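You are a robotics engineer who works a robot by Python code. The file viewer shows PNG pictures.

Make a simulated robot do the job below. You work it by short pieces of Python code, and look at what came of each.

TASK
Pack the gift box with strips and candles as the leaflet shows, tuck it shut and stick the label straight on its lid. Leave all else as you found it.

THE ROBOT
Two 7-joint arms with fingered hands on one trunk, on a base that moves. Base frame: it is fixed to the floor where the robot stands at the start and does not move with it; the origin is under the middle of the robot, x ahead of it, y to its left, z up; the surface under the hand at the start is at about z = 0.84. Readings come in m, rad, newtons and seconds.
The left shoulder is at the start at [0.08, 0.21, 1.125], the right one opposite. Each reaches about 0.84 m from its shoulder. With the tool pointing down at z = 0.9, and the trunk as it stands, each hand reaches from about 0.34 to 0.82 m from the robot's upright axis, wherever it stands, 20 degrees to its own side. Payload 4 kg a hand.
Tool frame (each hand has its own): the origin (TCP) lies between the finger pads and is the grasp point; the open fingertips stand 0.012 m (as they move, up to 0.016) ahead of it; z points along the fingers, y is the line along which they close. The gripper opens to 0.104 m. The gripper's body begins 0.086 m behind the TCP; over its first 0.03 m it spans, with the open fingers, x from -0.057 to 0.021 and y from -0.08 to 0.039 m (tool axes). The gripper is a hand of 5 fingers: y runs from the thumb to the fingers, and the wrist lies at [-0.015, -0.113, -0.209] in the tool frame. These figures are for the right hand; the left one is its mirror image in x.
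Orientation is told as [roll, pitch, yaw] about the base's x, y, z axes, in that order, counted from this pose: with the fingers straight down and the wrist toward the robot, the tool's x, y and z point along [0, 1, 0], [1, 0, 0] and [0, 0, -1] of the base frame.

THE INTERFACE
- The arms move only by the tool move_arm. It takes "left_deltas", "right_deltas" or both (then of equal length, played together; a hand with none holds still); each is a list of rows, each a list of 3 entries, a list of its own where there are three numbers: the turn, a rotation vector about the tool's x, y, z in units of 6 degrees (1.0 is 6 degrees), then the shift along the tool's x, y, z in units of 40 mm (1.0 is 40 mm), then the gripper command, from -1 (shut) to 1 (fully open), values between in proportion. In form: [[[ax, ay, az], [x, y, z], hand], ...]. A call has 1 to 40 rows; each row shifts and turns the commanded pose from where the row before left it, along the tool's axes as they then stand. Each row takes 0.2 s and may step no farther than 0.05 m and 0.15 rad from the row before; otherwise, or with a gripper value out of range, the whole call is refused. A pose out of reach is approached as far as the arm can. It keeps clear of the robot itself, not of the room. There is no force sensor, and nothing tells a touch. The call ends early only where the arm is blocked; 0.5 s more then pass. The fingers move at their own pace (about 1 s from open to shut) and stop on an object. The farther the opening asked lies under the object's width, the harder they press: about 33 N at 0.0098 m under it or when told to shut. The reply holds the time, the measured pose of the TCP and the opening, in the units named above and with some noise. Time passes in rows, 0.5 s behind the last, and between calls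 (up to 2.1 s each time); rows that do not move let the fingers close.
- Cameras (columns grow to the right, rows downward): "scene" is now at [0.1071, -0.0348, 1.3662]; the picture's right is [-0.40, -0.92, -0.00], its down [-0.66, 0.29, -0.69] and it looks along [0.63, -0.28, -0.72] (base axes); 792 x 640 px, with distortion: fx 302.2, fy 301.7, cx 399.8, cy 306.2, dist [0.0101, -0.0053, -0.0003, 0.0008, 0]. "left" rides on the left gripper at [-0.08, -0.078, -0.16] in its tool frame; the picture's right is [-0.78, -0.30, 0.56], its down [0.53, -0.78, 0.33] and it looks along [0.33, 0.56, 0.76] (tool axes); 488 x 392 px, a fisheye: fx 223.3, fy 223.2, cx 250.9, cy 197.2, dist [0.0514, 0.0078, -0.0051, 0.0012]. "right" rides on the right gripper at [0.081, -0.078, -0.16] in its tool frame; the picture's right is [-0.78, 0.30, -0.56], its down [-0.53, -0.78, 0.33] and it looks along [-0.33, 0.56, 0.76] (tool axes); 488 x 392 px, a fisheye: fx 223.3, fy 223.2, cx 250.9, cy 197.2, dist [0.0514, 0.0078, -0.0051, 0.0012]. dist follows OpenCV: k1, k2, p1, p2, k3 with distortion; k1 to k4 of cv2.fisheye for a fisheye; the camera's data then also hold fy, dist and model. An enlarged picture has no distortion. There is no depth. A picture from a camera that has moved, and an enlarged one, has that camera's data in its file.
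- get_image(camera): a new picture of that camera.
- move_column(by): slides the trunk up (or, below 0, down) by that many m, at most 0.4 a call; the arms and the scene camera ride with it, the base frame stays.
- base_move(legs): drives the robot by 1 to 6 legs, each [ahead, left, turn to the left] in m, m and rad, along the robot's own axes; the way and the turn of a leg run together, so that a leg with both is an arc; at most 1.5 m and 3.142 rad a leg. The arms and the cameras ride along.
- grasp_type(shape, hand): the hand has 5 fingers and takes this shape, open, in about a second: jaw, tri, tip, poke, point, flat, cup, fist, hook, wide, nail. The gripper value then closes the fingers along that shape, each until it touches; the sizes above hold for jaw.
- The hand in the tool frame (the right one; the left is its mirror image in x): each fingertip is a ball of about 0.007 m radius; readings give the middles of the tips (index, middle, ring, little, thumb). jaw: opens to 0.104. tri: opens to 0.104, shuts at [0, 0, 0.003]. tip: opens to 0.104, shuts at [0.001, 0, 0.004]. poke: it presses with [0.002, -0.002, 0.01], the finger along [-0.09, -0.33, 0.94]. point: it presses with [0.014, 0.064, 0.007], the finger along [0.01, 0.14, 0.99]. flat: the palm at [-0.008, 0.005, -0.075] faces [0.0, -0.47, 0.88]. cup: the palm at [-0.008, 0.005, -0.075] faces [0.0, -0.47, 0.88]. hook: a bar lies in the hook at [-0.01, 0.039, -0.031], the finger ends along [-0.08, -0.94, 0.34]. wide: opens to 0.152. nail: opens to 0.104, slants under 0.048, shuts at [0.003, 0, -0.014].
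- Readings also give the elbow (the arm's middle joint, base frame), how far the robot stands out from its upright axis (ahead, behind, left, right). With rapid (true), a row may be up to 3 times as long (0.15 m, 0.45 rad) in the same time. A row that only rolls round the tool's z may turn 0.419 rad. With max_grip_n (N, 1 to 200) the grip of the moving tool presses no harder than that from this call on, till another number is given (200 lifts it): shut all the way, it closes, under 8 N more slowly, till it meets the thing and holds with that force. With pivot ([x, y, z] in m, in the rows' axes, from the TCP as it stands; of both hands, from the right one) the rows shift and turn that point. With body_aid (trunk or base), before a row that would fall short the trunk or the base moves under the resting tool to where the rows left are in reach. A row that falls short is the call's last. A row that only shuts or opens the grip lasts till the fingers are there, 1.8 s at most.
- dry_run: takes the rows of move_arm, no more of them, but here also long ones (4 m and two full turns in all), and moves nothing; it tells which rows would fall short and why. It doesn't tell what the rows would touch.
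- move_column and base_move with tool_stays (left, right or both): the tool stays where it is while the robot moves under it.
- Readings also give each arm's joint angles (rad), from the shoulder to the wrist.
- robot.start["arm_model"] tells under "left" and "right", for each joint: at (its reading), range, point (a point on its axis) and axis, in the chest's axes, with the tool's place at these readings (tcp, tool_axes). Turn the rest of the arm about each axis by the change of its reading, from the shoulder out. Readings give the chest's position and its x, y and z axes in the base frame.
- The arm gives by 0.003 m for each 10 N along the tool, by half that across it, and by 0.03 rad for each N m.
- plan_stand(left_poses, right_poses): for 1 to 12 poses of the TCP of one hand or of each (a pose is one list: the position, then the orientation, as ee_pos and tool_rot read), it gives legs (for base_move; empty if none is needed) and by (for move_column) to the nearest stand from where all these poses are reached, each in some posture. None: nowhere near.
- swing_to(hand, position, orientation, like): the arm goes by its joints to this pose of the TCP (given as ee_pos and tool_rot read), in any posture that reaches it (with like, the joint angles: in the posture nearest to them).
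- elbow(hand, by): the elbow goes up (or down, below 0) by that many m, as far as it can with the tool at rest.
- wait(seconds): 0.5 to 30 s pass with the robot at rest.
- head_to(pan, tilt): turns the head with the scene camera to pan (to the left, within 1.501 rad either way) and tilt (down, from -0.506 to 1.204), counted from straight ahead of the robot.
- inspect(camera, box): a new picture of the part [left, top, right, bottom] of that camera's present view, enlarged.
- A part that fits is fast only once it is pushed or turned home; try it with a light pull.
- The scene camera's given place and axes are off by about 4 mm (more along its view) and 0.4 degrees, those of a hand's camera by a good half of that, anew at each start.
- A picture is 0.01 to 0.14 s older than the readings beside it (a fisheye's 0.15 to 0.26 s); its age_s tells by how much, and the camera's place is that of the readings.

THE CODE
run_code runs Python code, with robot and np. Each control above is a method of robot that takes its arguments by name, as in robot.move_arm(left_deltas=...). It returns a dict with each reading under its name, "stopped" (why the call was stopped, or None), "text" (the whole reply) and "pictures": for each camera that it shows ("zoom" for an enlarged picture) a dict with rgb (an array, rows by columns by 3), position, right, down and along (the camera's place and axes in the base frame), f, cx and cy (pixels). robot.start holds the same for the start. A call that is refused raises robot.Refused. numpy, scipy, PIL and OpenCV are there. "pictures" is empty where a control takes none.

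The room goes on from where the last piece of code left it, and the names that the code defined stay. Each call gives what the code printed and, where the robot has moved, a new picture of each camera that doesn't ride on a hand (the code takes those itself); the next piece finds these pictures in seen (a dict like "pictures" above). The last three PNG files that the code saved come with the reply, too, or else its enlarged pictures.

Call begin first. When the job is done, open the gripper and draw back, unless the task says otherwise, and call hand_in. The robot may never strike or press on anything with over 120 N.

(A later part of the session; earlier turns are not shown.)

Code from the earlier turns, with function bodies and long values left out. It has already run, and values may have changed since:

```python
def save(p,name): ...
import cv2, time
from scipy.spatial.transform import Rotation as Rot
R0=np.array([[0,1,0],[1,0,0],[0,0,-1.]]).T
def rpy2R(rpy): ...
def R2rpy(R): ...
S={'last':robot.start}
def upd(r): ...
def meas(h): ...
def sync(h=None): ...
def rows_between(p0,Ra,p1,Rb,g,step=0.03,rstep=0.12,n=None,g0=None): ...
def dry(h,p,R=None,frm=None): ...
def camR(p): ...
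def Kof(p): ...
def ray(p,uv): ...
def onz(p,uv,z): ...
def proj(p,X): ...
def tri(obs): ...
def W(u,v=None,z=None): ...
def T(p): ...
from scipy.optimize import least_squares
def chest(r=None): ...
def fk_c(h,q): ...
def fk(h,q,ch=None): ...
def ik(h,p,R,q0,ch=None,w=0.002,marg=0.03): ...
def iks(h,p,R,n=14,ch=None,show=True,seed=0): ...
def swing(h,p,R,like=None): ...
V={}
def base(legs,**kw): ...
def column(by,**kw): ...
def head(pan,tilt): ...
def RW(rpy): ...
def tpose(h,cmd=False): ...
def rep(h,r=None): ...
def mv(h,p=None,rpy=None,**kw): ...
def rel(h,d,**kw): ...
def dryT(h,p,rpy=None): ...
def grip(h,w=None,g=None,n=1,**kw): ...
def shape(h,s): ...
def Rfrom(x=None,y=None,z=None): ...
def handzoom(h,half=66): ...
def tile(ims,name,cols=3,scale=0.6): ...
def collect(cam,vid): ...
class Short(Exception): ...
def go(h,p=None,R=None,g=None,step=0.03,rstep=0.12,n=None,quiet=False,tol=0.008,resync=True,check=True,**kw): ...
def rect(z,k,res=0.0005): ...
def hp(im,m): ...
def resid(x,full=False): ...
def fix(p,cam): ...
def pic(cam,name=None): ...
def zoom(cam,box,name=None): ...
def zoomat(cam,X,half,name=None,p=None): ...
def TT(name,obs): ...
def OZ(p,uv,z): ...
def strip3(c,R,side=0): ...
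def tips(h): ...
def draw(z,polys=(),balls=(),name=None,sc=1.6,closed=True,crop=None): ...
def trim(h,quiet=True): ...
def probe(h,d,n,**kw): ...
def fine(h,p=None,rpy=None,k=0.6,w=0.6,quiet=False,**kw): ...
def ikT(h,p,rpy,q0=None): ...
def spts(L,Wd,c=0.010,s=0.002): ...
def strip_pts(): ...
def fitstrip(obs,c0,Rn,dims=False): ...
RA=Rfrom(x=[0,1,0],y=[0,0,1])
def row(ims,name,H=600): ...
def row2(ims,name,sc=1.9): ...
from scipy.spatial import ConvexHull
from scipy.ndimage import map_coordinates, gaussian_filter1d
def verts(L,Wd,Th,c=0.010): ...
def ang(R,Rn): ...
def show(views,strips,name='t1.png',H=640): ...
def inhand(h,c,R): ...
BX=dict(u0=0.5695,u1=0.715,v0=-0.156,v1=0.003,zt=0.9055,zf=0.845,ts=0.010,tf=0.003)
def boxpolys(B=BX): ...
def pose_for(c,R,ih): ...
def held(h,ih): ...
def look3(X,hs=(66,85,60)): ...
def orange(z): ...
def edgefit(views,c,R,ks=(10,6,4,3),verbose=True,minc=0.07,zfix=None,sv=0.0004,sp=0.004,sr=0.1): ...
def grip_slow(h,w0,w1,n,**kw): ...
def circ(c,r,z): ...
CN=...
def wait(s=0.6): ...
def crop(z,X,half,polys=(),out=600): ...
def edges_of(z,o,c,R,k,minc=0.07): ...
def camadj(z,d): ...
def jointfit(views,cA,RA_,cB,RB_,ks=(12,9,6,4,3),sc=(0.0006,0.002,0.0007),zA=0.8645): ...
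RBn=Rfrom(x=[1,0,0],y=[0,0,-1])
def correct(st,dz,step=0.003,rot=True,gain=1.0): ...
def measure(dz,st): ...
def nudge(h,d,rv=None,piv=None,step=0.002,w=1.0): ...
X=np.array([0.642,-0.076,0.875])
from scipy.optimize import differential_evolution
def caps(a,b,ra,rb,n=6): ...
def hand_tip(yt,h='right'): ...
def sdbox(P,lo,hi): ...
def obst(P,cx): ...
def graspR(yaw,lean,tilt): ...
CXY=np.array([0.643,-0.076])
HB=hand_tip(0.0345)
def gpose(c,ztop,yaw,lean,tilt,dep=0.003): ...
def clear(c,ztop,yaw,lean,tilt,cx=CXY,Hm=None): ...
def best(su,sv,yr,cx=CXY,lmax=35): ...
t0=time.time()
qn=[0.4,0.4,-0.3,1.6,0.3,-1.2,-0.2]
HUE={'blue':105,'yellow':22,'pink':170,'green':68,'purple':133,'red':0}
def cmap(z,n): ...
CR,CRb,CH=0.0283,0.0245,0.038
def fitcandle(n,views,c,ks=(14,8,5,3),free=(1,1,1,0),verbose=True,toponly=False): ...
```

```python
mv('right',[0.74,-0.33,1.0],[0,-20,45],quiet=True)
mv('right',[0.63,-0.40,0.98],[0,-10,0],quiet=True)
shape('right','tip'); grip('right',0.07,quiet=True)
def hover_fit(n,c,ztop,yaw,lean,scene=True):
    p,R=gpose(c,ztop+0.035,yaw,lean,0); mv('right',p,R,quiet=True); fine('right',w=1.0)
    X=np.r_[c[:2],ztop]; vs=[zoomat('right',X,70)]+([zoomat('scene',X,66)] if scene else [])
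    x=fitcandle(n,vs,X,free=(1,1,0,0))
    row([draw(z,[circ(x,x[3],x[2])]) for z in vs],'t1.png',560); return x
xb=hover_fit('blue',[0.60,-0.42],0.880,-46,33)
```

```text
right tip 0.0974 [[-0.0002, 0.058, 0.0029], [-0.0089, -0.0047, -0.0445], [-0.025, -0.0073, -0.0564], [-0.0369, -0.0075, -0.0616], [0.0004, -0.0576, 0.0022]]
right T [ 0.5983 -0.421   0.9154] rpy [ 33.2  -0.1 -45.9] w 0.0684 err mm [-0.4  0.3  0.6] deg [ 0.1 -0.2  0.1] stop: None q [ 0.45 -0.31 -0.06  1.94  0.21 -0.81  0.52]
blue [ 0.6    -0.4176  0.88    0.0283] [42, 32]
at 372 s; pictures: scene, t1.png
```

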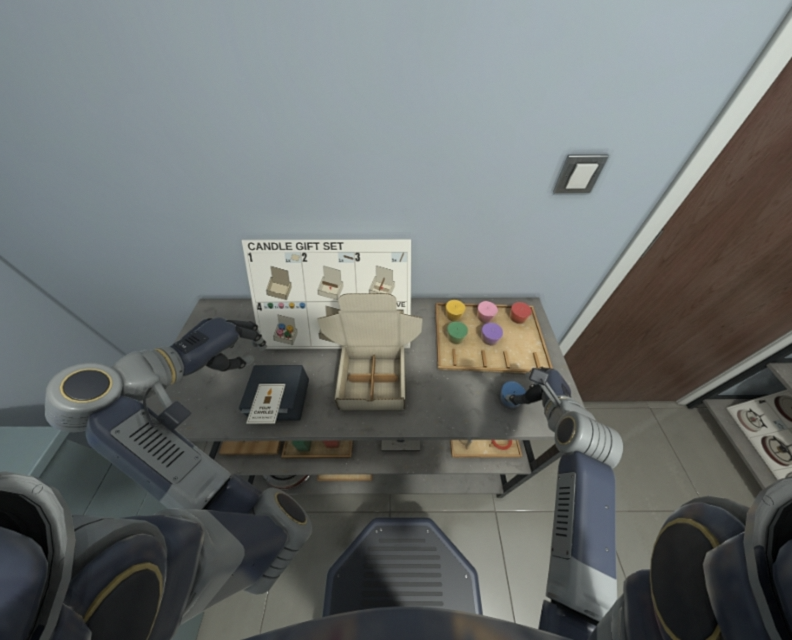

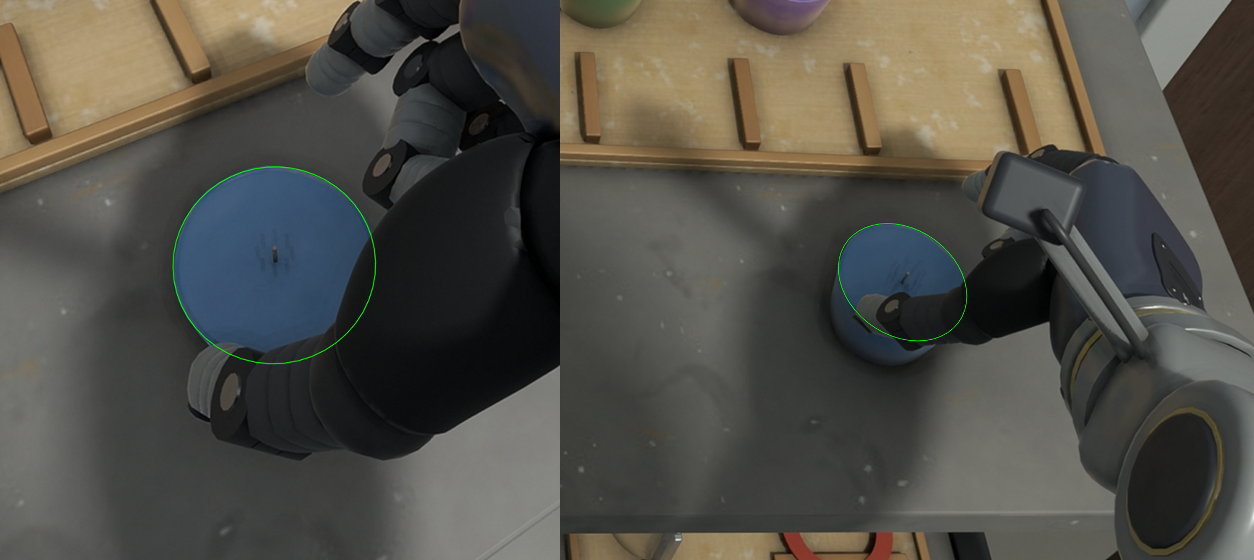

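```python
def pick(n,x,yaw,lean,dep=0.0035,up=0.06):
    p,R=gpose(x[:2],x[2],yaw,lean,0,dep)
    fine('right',p+[0,0,0.008],R,step=0.012,quiet=True); fine('right',p,R,step=0.004,quiet=True); fine('right')
    grip('right',0.058,quiet=True); grip('right',g=-1,max_grip_n=7,quiet=True); wait(0.6)
    ih=inhand('right',x[:3],np.eye(3)); print('tips',S['last']['right_fingertips'][0],S['last']['right_fingertips'][4],S['last']['right_gripper_width'],'tips z',tips('right')[[0,4],2])
    z0=zoomat('right',x[:3],70)
    fine('right',p+[0,0,0.015],k=0,step=0.005,w=0,quiet=True); fine('right',p+[0,0,up],k=0,step=0.015,w=1.0)
    c,_=held('right',ih); z1=zoomat('right',c,70); z2=zoomat('scene',c,66); y=fitcandle(n,[z1,z2],c,free=(1,1,1,0)); print('pred',c)
    row([draw(z0,[circ(x,CR,x[2])]),draw(z1,[circ(y,CR,y[2])]),draw(z2,[circ(y,CR,y[2]),circ(y,CRb,y[2]-CH)])],'t1.png',560)
    y[2]=c[2]
    return inhand('right',y[:3],np.eye(3))
IHC=pick('blue',xb,-46,33)
```

```text
right T [ 0.5999 -0.4183  0.8783] rpy [ 33.1   0.1 -46. ] w 0.0684 err mm [ 1.2  0.6 -1. ] deg [ 0.2 -0.   0. ] stop: None q [ 0.44 -0.32 -0.06  1.83  0.22 -0.7   0.5 ]
tips [0.0003, 0.0331, 0.0035] [0.0002, -0.0345, 0.0032] 0.0516 tips z [0.8751 0.8755]
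right T [ 0.5992 -0.4192  0.9383] rpy [ 32.9   0.1 -46.1] w 0.0515 err mm [ 0.4 -0.3 -1. ] deg [-0.   0.1 -0.1] stop: None q [ 0.49 -0.3  -0.1   2.01  0.17 -0.9   0.55]
blue [ 0.5992 -0.4176  0.9407  0.0283] [39, 31]
pred [ 0.5994 -0.4185  0.9403]
at 382 s; pictures: scene, t1.png
```

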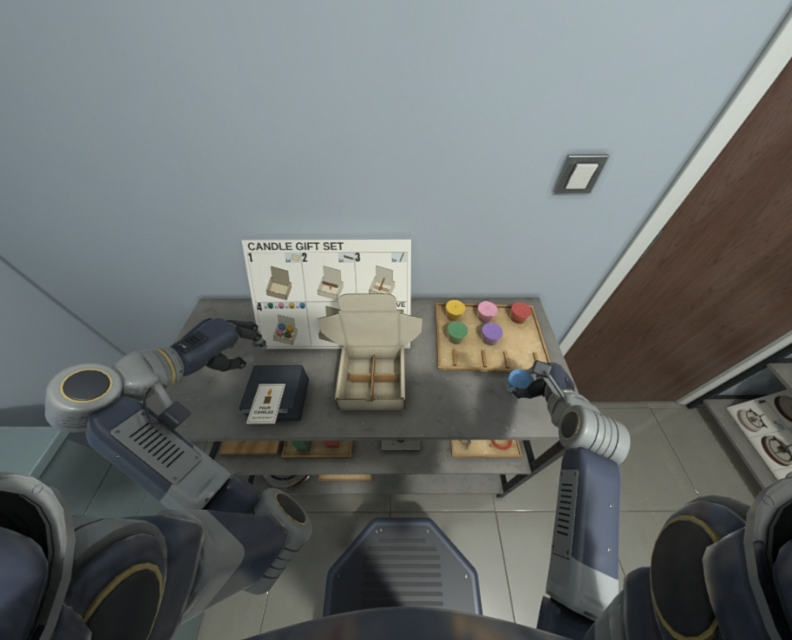

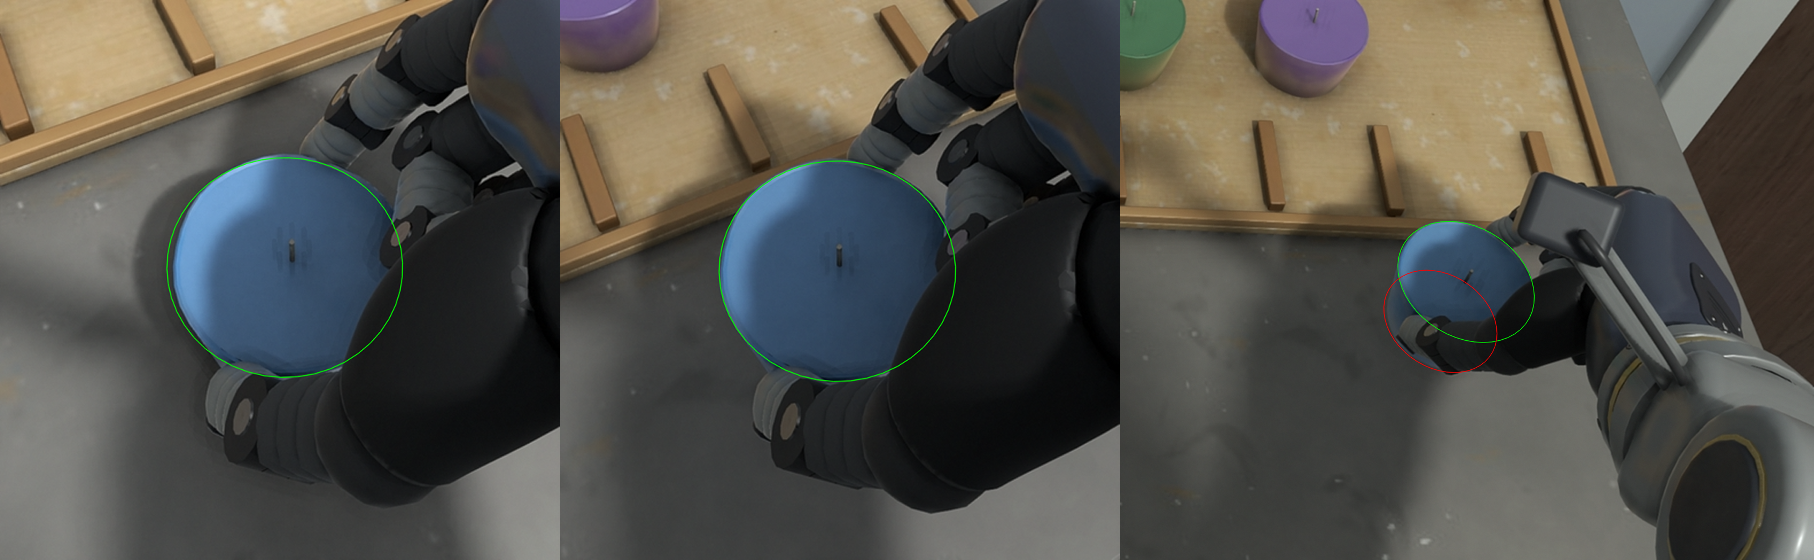

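```python
mv('left',[0.66,0.20,1.04],[0,-15,-60],quiet=True)
def crosspolys(cx=CXY): return [strip3([cx[0],cx[1],0.8645],RA,-1),strip3([cx[0],cx[1],0.8645],RBn,-1)]
def cpose(c,ztop,ih):
    return pose_for([c[0],c[1],ztop],np.eye(3),ih)
def lookc(n,ih,name='t1.png'):
    c,_=held('right',ih); vs=[zoomat('right',c,85),zoomat('left',c,45),zoomat('scene',[0.642,-0.076,0.89],66)]
    y=fitcandle(n,vs,c,free=(1,1,1,0)); print('pred',c,'offset from cross mm',np.round((y[:2]-CXY)*1000,1))
    row([draw(z,[circ(y,CR,y[2])]) for z in vs],name); return y
def carry(c,ih,via=(0.61,-0.20)):
    p,R=cpose(via,0.985,ih); mv('right',p,R,quiet=True,step=0.025)
    p,R=cpose([min(c[0],0.655),c[1]],0.97,ih); mv('right',p,R,quiet=True,step=0.025)
    p,R=cpose(c,0.95,ih); fine('right',p,R,step=0.012,quiet=True); fine('right',quiet=True)
    p,R=cpose(c,0.902,ih); fine('right',p,R,step=0.008,quiet=True); fine('right',w=1.0)
p0,_=tpose('right',True); mv('right',p0+[0,0,0.04],quiet=True)
cb_=CXY+[0.035,0.035]; carry(cb_,IHC); y=lookc('blue',IHC)
```

```text
right T [ 0.6775 -0.0416  0.8993] rpy [ 32.9   0.1 -46.1] w 0.0515 err mm [-0.4  1.  -0.7] deg [ 0. -0.  0.] stop: None q [-0.33  0.55 -0.93  1.18 -0.4  -1.37  2.27]
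blue [ 0.6785 -0.0418  0.9013  0.0283] [39, 33, 23]
pred [ 0.6776 -0.04    0.9013] offset from cross mm [35.5 34.2]
at 397 s; pictures: scene, t1.png
```

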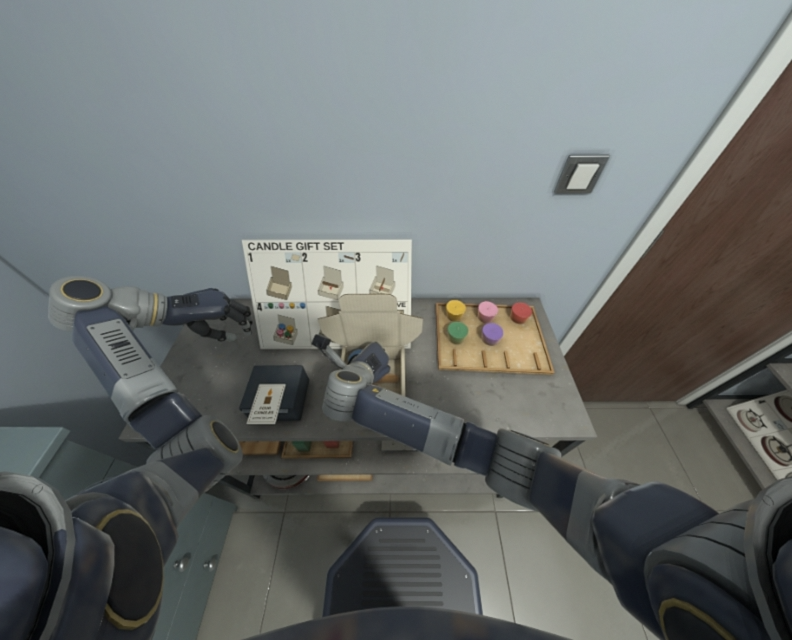

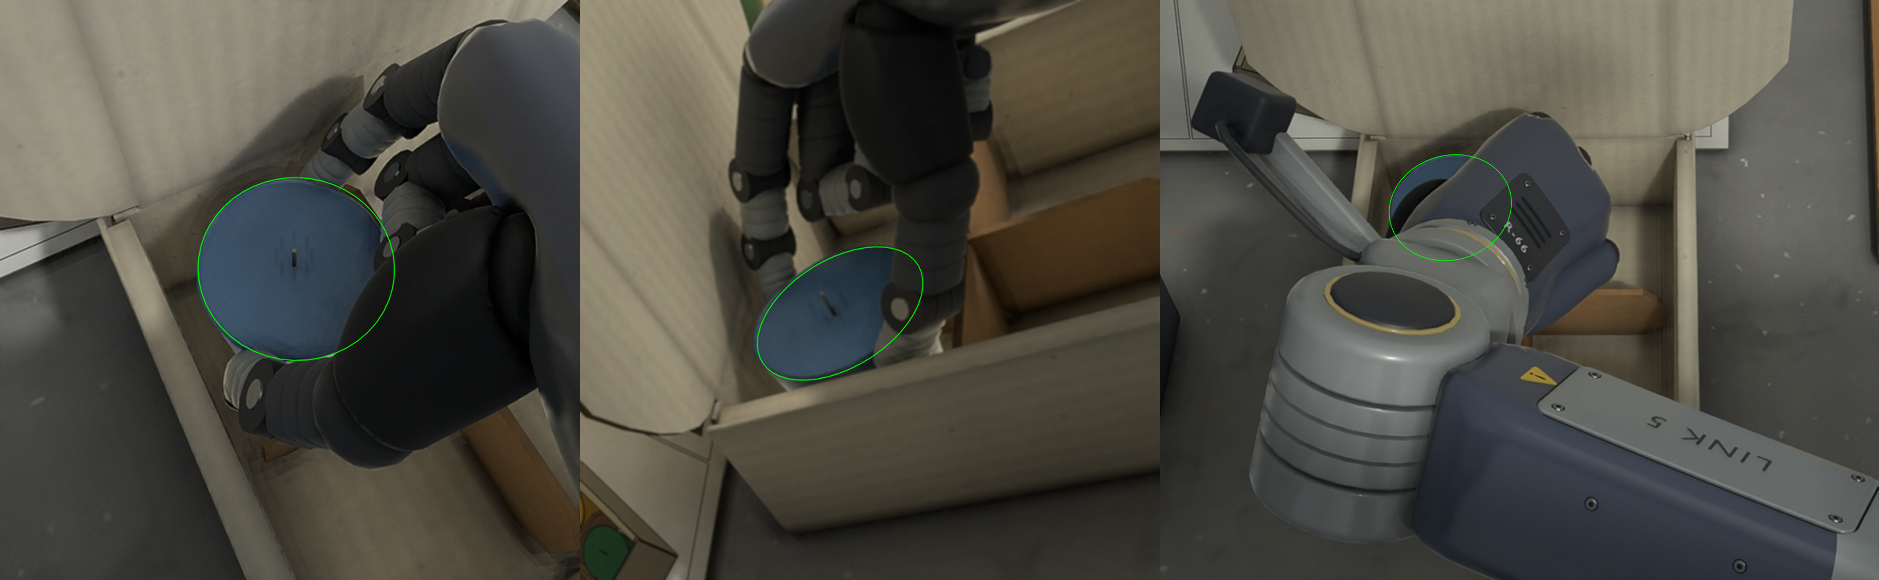

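```python
def lowerto(n,y,c,zt,ih):
    d=np.r_[np.clip(np.array(c)-y[:2],-0.003,0.003),zt-y[2]]; nudge('right',d,step=0.003); return lookc(n,ih)
y=lowerto('blue',y,CXY+[0.0355,0.0357],0.8875,IHC); print(tips('right')[[0,4]])
```

```text
right T [ 0.6789 -0.0404  0.8852] rpy [ 32.9   0.1 -46.1] w 0.0508 err mm [ 0.9  0.7 -1. ] deg [ 0. -0.  0.] stop: None q [-0.35  0.54 -0.92  1.13 -0.41 -1.34  2.3 ]
blue [ 0.6793 -0.0412  0.8876  0.0283] [39, 33, 22]
pred [ 0.6789 -0.0388  0.8872] offset from cross mm [36.3 34.8]
[[ 0.7027 -0.063   0.8818]
 [ 0.6575 -0.0156  0.8832]]
at 399 s; pictures: scene, t1.png
```

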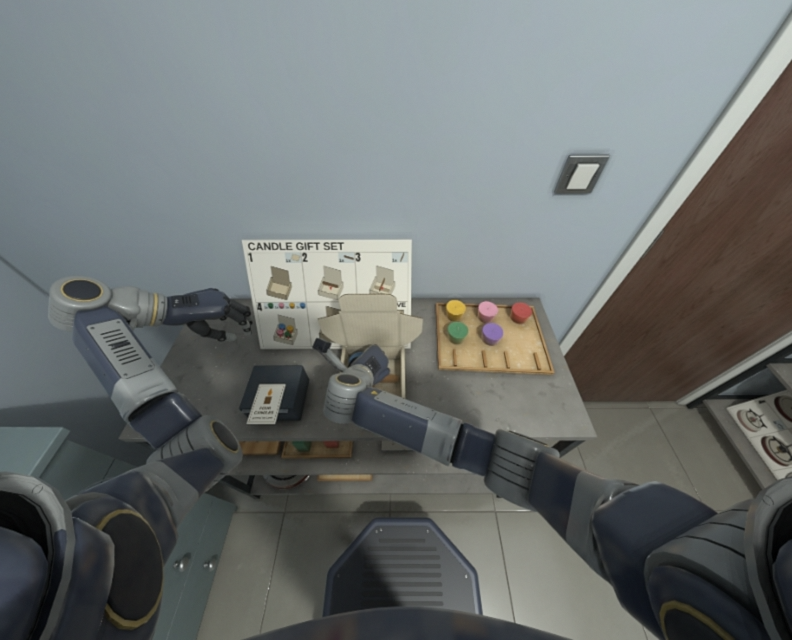

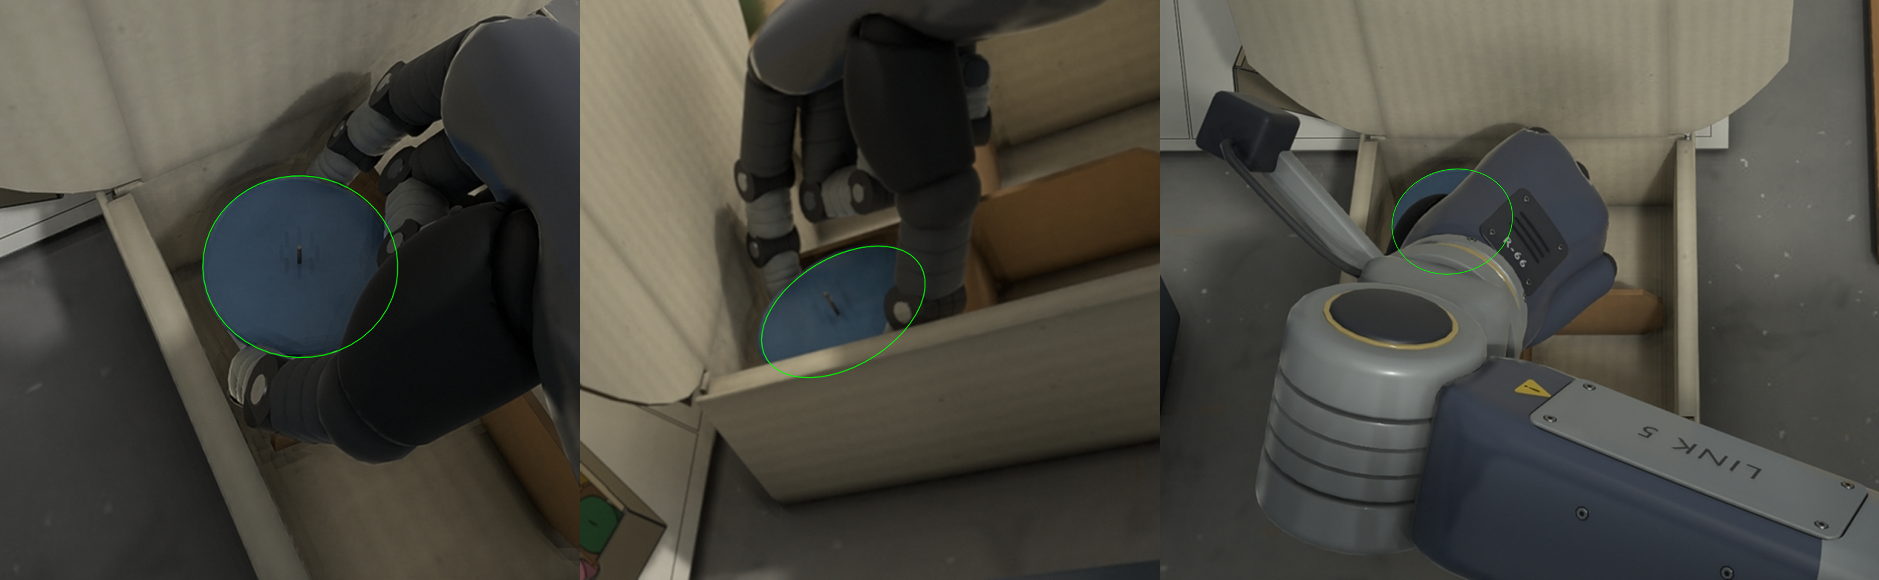

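```python
def release(n,c,dz=-0.002,wopen=0.059):
    nudge('right',[0,0,dz],step=0.002,w=0.5)
    grip_slow('right',0.048,wopen,3); wait(0.8); print('w',S['last']['right_gripper_width'],S['last']['right_fingertips'][0],S['last']['right_fingertips'][4])
    nudge('right',[0,0,0.014],step=0.004,w=0)
    p,_=tpose('right',True); d=np.sign(CXY-np.array(c))*0.012
    fine('right',p+[d[0],d[1],0.05],k=0,step=0.015,w=1.0,quiet=True)
    X=np.r_[c,0.882]; vs=[zoomat('right',X,75),zoomat('left',X,45)]; y=fitcandle(n,vs,X,free=(1,1,1,0)); print('offset from cross mm',np.round((y[:2]-CXY)*1000,1))
    row([draw(z,[circ(y,CR,y[2])]+boxpolys()[1:2]) for z in vs],'t1.png'); return y
yb=release('blue',y[:2])
```

```text
right T [ 0.6776 -0.0415  0.8838] rpy [ 32.9   0.1 -46.1] w 0.0508 err mm [-0.4 -0.4 -0.4] deg [ 0. -0.  0.] stop: None q [-0.35  0.54 -0.92  1.12 -0.41 -1.33  2.3 ]
w 0.0594 [-0.0005, 0.0377, 0.0037] [-0.0003, -0.0377, 0.0023]
right T [ 0.6783 -0.0416  0.8982] rpy [ 32.9   0.1 -46.1] w 0.0602 err mm [ 0.3 -0.6  0. ] deg [ 0. -0.  0.] stop: None q [-0.34  0.55 -0.92  1.17 -0.4  -1.37  2.27]
blue [ 0.6791 -0.0388  0.8843  0.0283] [52, 39]
offset from cross mm [36.1 37.2]
at 406 s; pictures: scene, t1.png
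```

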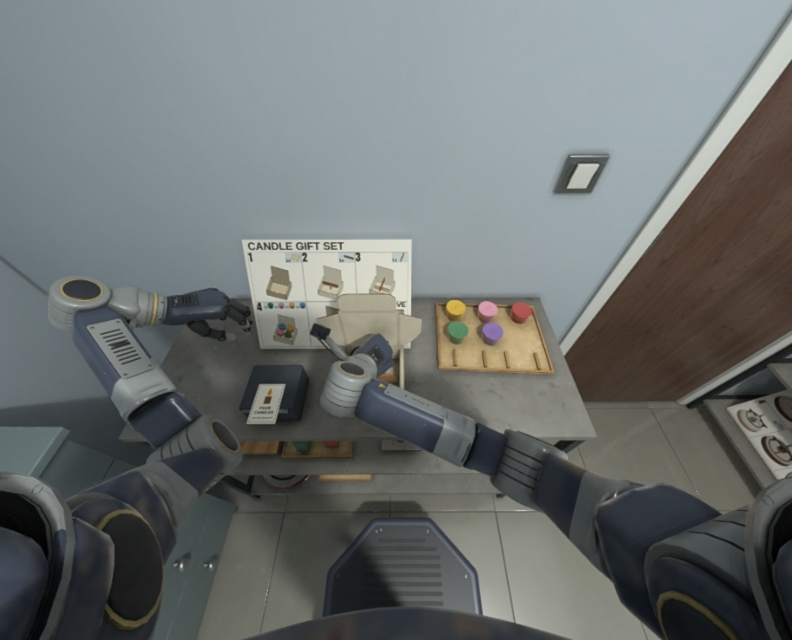

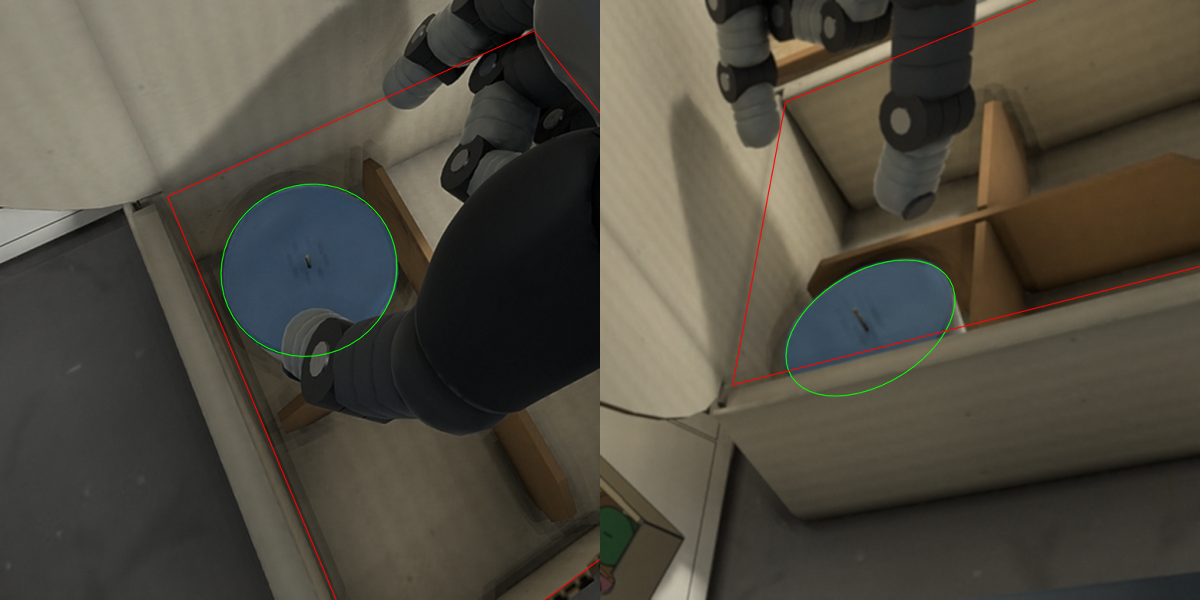

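```python
def checkbox(name='t2.png',extra=()):
    z=zoomat('scene',[0.642,-0.076,0.885],66); draw(z,boxpolys()[1:2]+crosspolys()+list(extra),name=name,sc=1.3); return z
mv('right',[0.62,-0.12,1.0],graspR(-30,20,0),quiet=True)
mv('right',[0.64,-0.32,1.0],graspR(10,-5,0),quiet=True)
grip('right',0.068,quiet=True)
mv('right',[0.80,-0.32,0.96],graspR(45,-29,0))
xy=hover_fit('yellow',[0.8645,-0.309],0.8845,45,-29); checkbox();
```

```text
right T [ 0.8012 -0.3189  0.9589] rpy [-29.2   0.3  45.3] w 0.0679 err mm [ 1.2  1.1 -1.1] deg [-0.3  0.1  0.3] stop: None q [ 0.61  0.73 -1.12  1.37  0.4  -0.94 -0.41]
right T [ 0.8628 -0.3077  0.9195] rpy [-29.1  -0.2  45.1] w 0.0679 err mm [-0.5  0.2  0.1] deg [ 0.1 -0.2  0.1] stop: None q [ 0.39  0.84 -1.05  0.96  0.5  -0.72 -0.44]
yellow [ 0.8639 -0.3084  0.8845  0.0283] [13, 12]
at 414 s; pictures: scene, t1.png, t2.png
```

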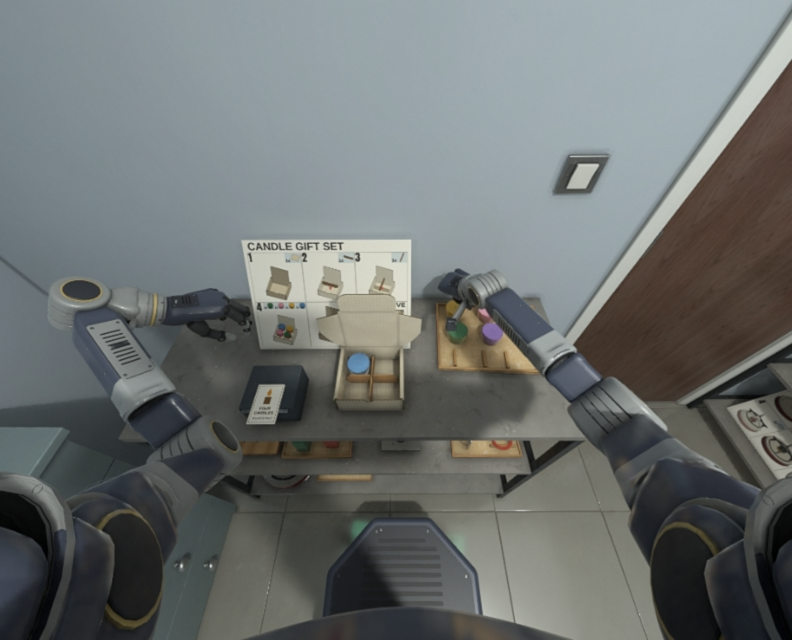

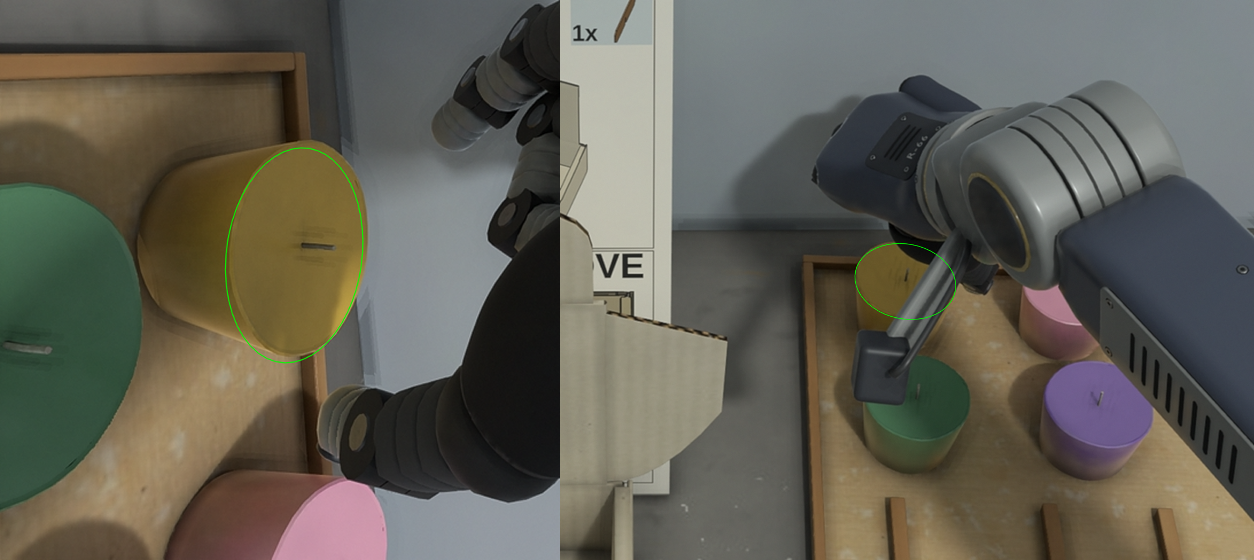

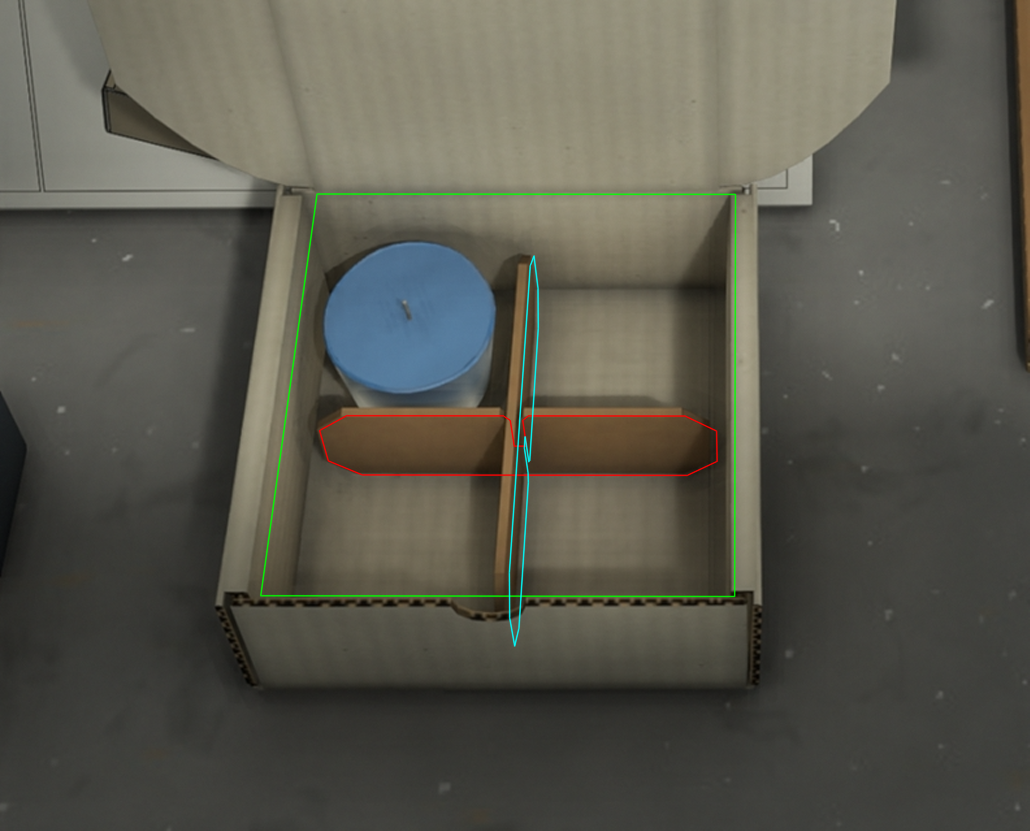

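```python
BX['v0']+=0.0025;BX['v1']+=0.0025; CXY[:]=[0.6435,-0.0747]
xy[1]+=0.0005
IHC=pick('yellow',xy,45,-29,dep=0.003,up=0.07)
```

```text
right T [ 0.8621 -0.3076  0.8857] rpy [-29.    0.3  45. ] w 0.0679 err mm [-0.7 -0.9  1.3] deg [-0.2  0.2 -0. ] stop: None q [ 0.36  0.83 -1.08  0.87  0.49 -0.62 -0.42]
tips [0.0007, 0.0318, 0.004] [0.0001, -0.0345, 0.0032] 0.0513 tips z [0.8796 0.8809]
right T [ 0.8625 -0.3071  0.9548] rpy [-29.1   0.3  45. ] w 0.0513 err mm [-0.2 -0.4  0.4] deg [-0.3  0.1 -0. ] stop: None q [ 0.4   0.89 -1.05  1.05  0.5  -0.82 -0.42]
yellow [ 0.8674 -0.306   0.9541  0.0283] [15, 0]
pred [ 0.8647 -0.3068  0.9557]
at 425 s; pictures: scene, t1.png
```

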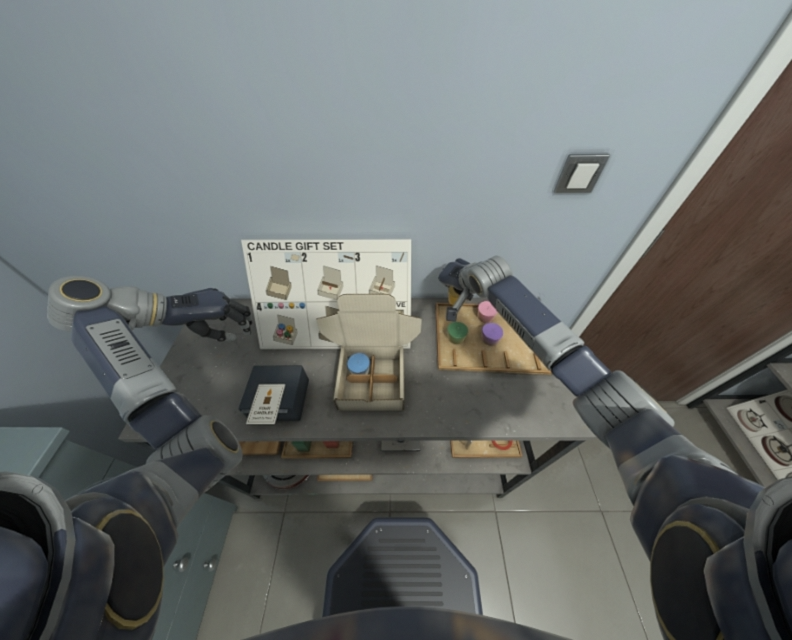

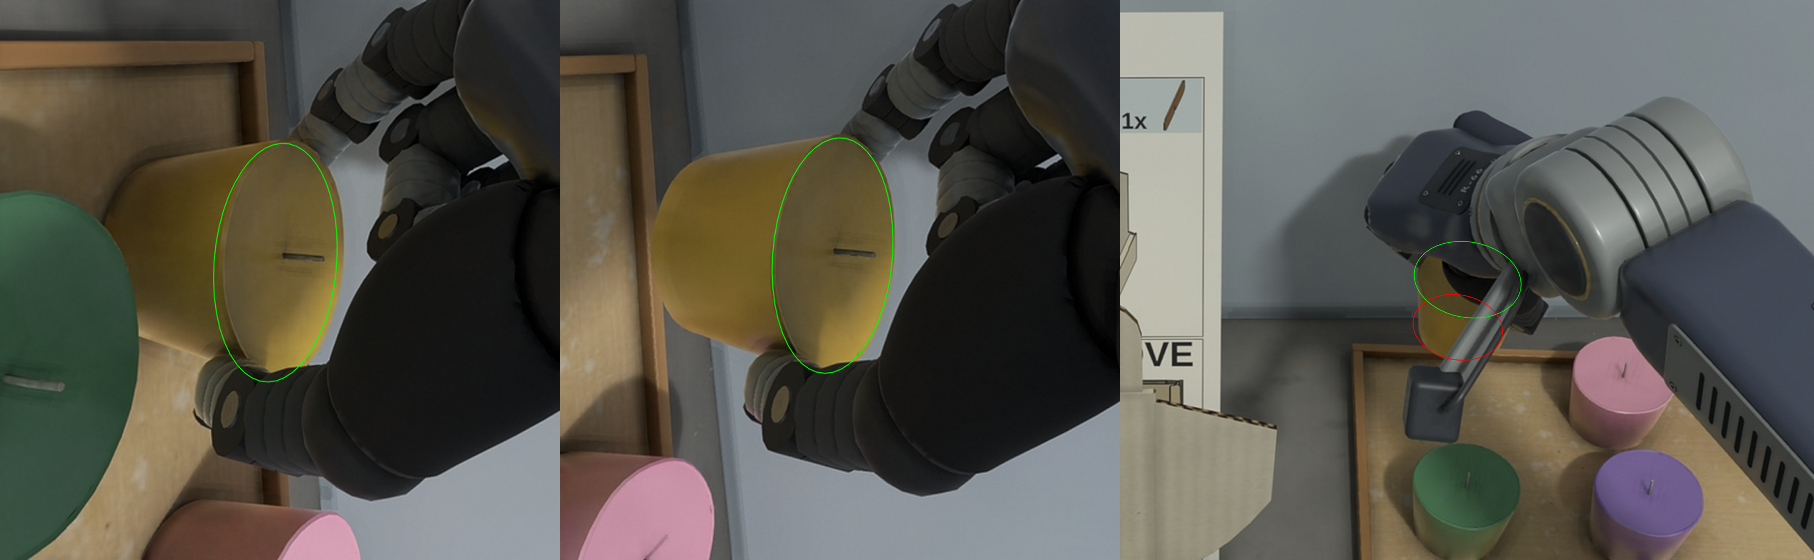

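```python
IHC=(0.5*(IHC[0]+inhand('right',np.array([0.8647,-0.3068,0.9557]),np.eye(3))[0]),IHC[1])
p,R=cpose([0.63,-0.31],0.985,IHC); mv('right',p,R,quiet=True,step=0.025)
cy_=CXY+[0.034,-0.035]; carry(cy_,IHC); y=lookc('yellow',IHC)
```

```text
right T [ 0.674  -0.1122  0.9026] rpy [-29.1   0.3  45. ] w 0.05 err mm [ 0.1 -1.8  1.5] deg [-0.  0. -0.] stop: None q [ 1.64 -0.53 -1.93  1.42 -0.6  -0.83 -0.6 ]
yellow [ 0.6611 -0.1075  0.9124  0.0283] [21, 25, 0]
pred [ 0.6776 -0.1115  0.9035] offset from cross mm [ 17.6 -32.8]
at 438 s; pictures: scene, t1.png
```

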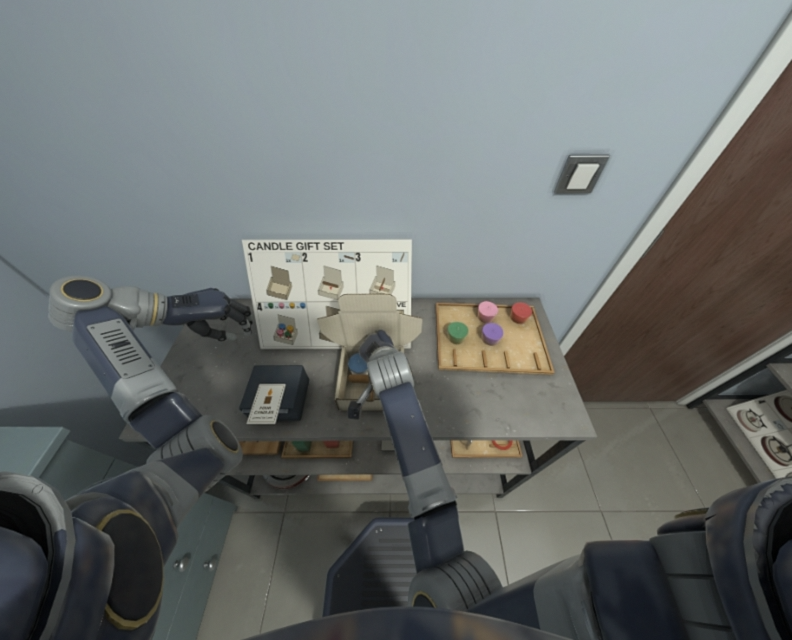

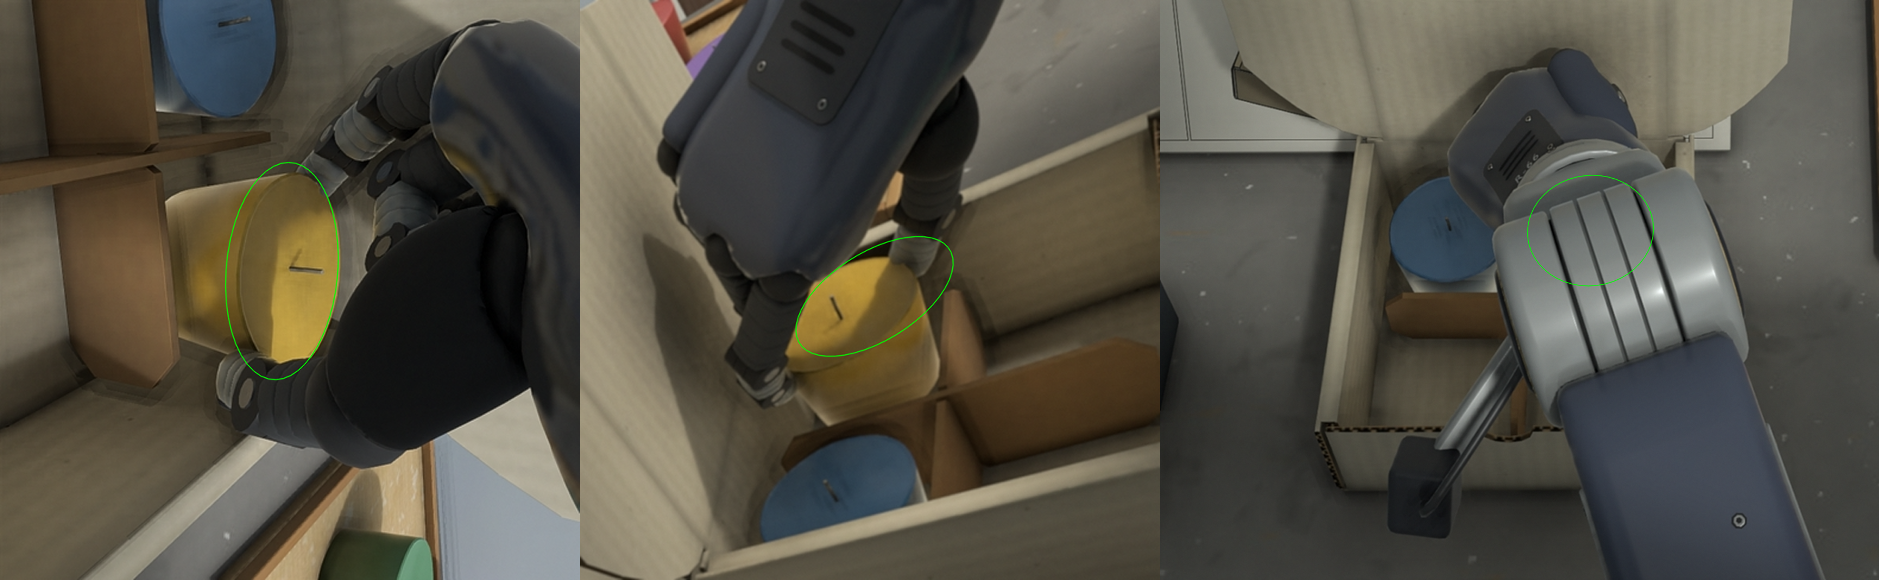

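```python
c,_=held('right',IHC); vs=[zoomat('right',c,85),zoomat('left',c,45)]
k=488/580
X=TT('wick',[(vs[0],(290*k,267*k)),(vs[1],(259.5*k,319*k))]); print(c,np.round((X[:2]-CXY)*1000,1),tips('right')[[0,4]])
row([draw(z,[circ(c,CR,c[2])]+boxpolys()[1:2]+crosspolys()) for z in vs],'t1.png',780)
```

```text
wick [ 0.6764 -0.1123  0.9034] [0.4, 0.4]
[ 0.6776 -0.1115  0.9035] [ 32.9 -37.6] [[ 0.6976 -0.0904  0.8982]
 [ 0.6516 -0.1368  0.9001]]
at 438 s; pictures: t1.png
```

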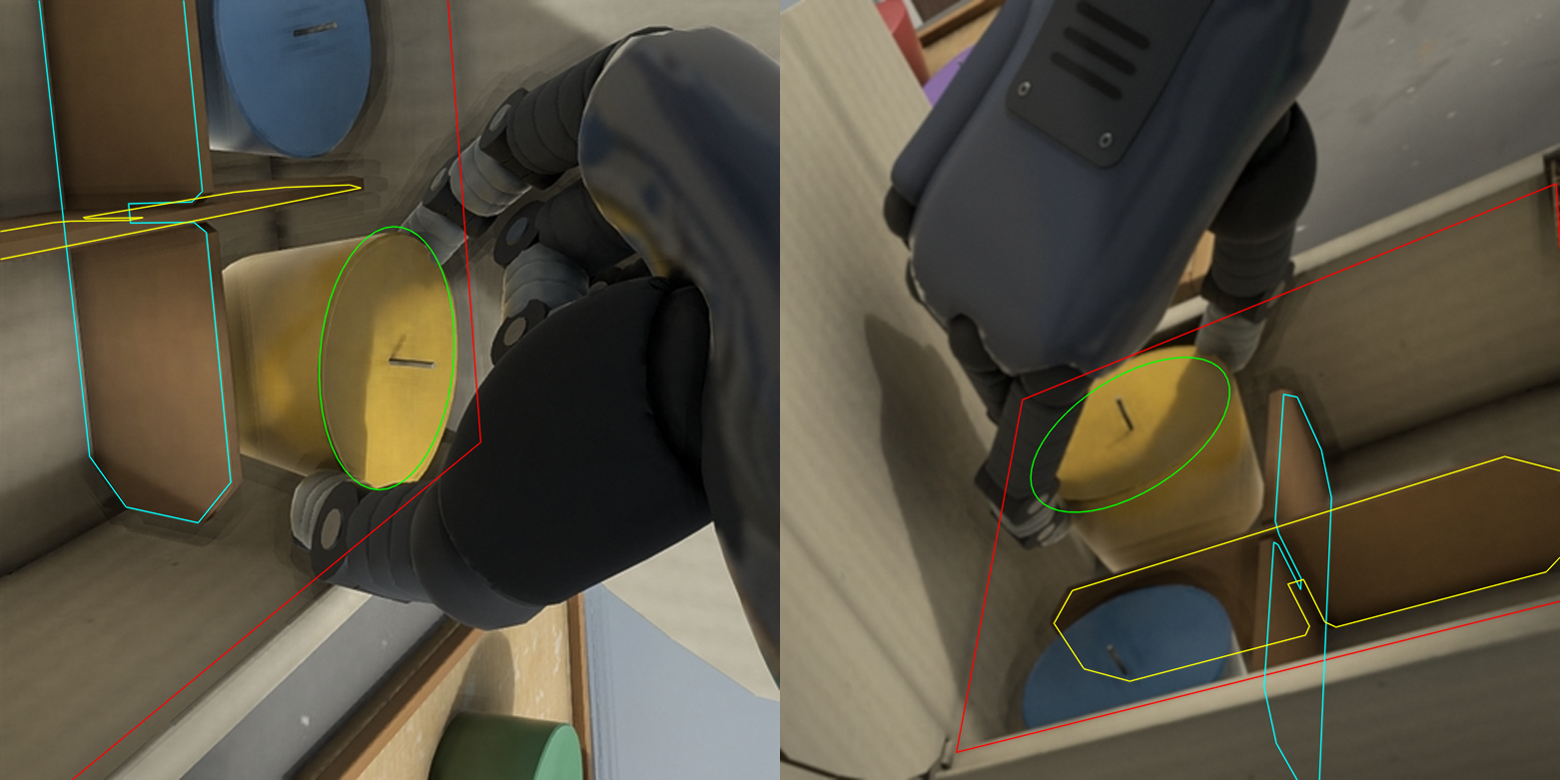

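```python
def lookp(ih,name='t1.png'):
    c,_=held('right',ih); vs=[zoomat('right',c,85),zoomat('left',c,45)]
    print('pred',c,np.round((c[:2]-CXY)*1000,1),'tips',tips('right')[[0,4]].tolist())
    row([draw(z,[circ(c,CR,c[2])]+boxpolys()[1:2]) for z in vs],name,700); return c
nudge('right',[0.0035,0.003,-0.004],step=0.003); c,_=held('right',IHC)
nudge('right',[0,0,0.8865-c[2]],step=0.003); c=lookp(IHC)
```

```text
right T [ 0.6794 -0.1075  0.8968] rpy [-29.1   0.3  45. ] w 0.05 err mm [ 2.  -0.1 -0.3] deg [-0.  0. -0.] stop: None q [ 1.66 -0.55 -1.93  1.38 -0.62 -0.8  -0.6 ]
right T [ 0.6785 -0.1076  0.8859] rpy [-29.1   0.3  44.8] w 0.05 err mm [ 1.  -0.1 -0. ] deg [-0.   0.  -0.2] stop: None q [ 1.66 -0.54 -1.92  1.35 -0.62 -0.77 -0.58]
pred [ 0.682  -0.1068  0.8868] [ 38.5 -32.1] tips [[0.7021113250295816, -0.08583007677155143, 0.8814640545555046], [0.6559923445656868, -0.13204541630067315, 0.8833907182985821]]
at 442 s; pictures: scene, t1.png
```

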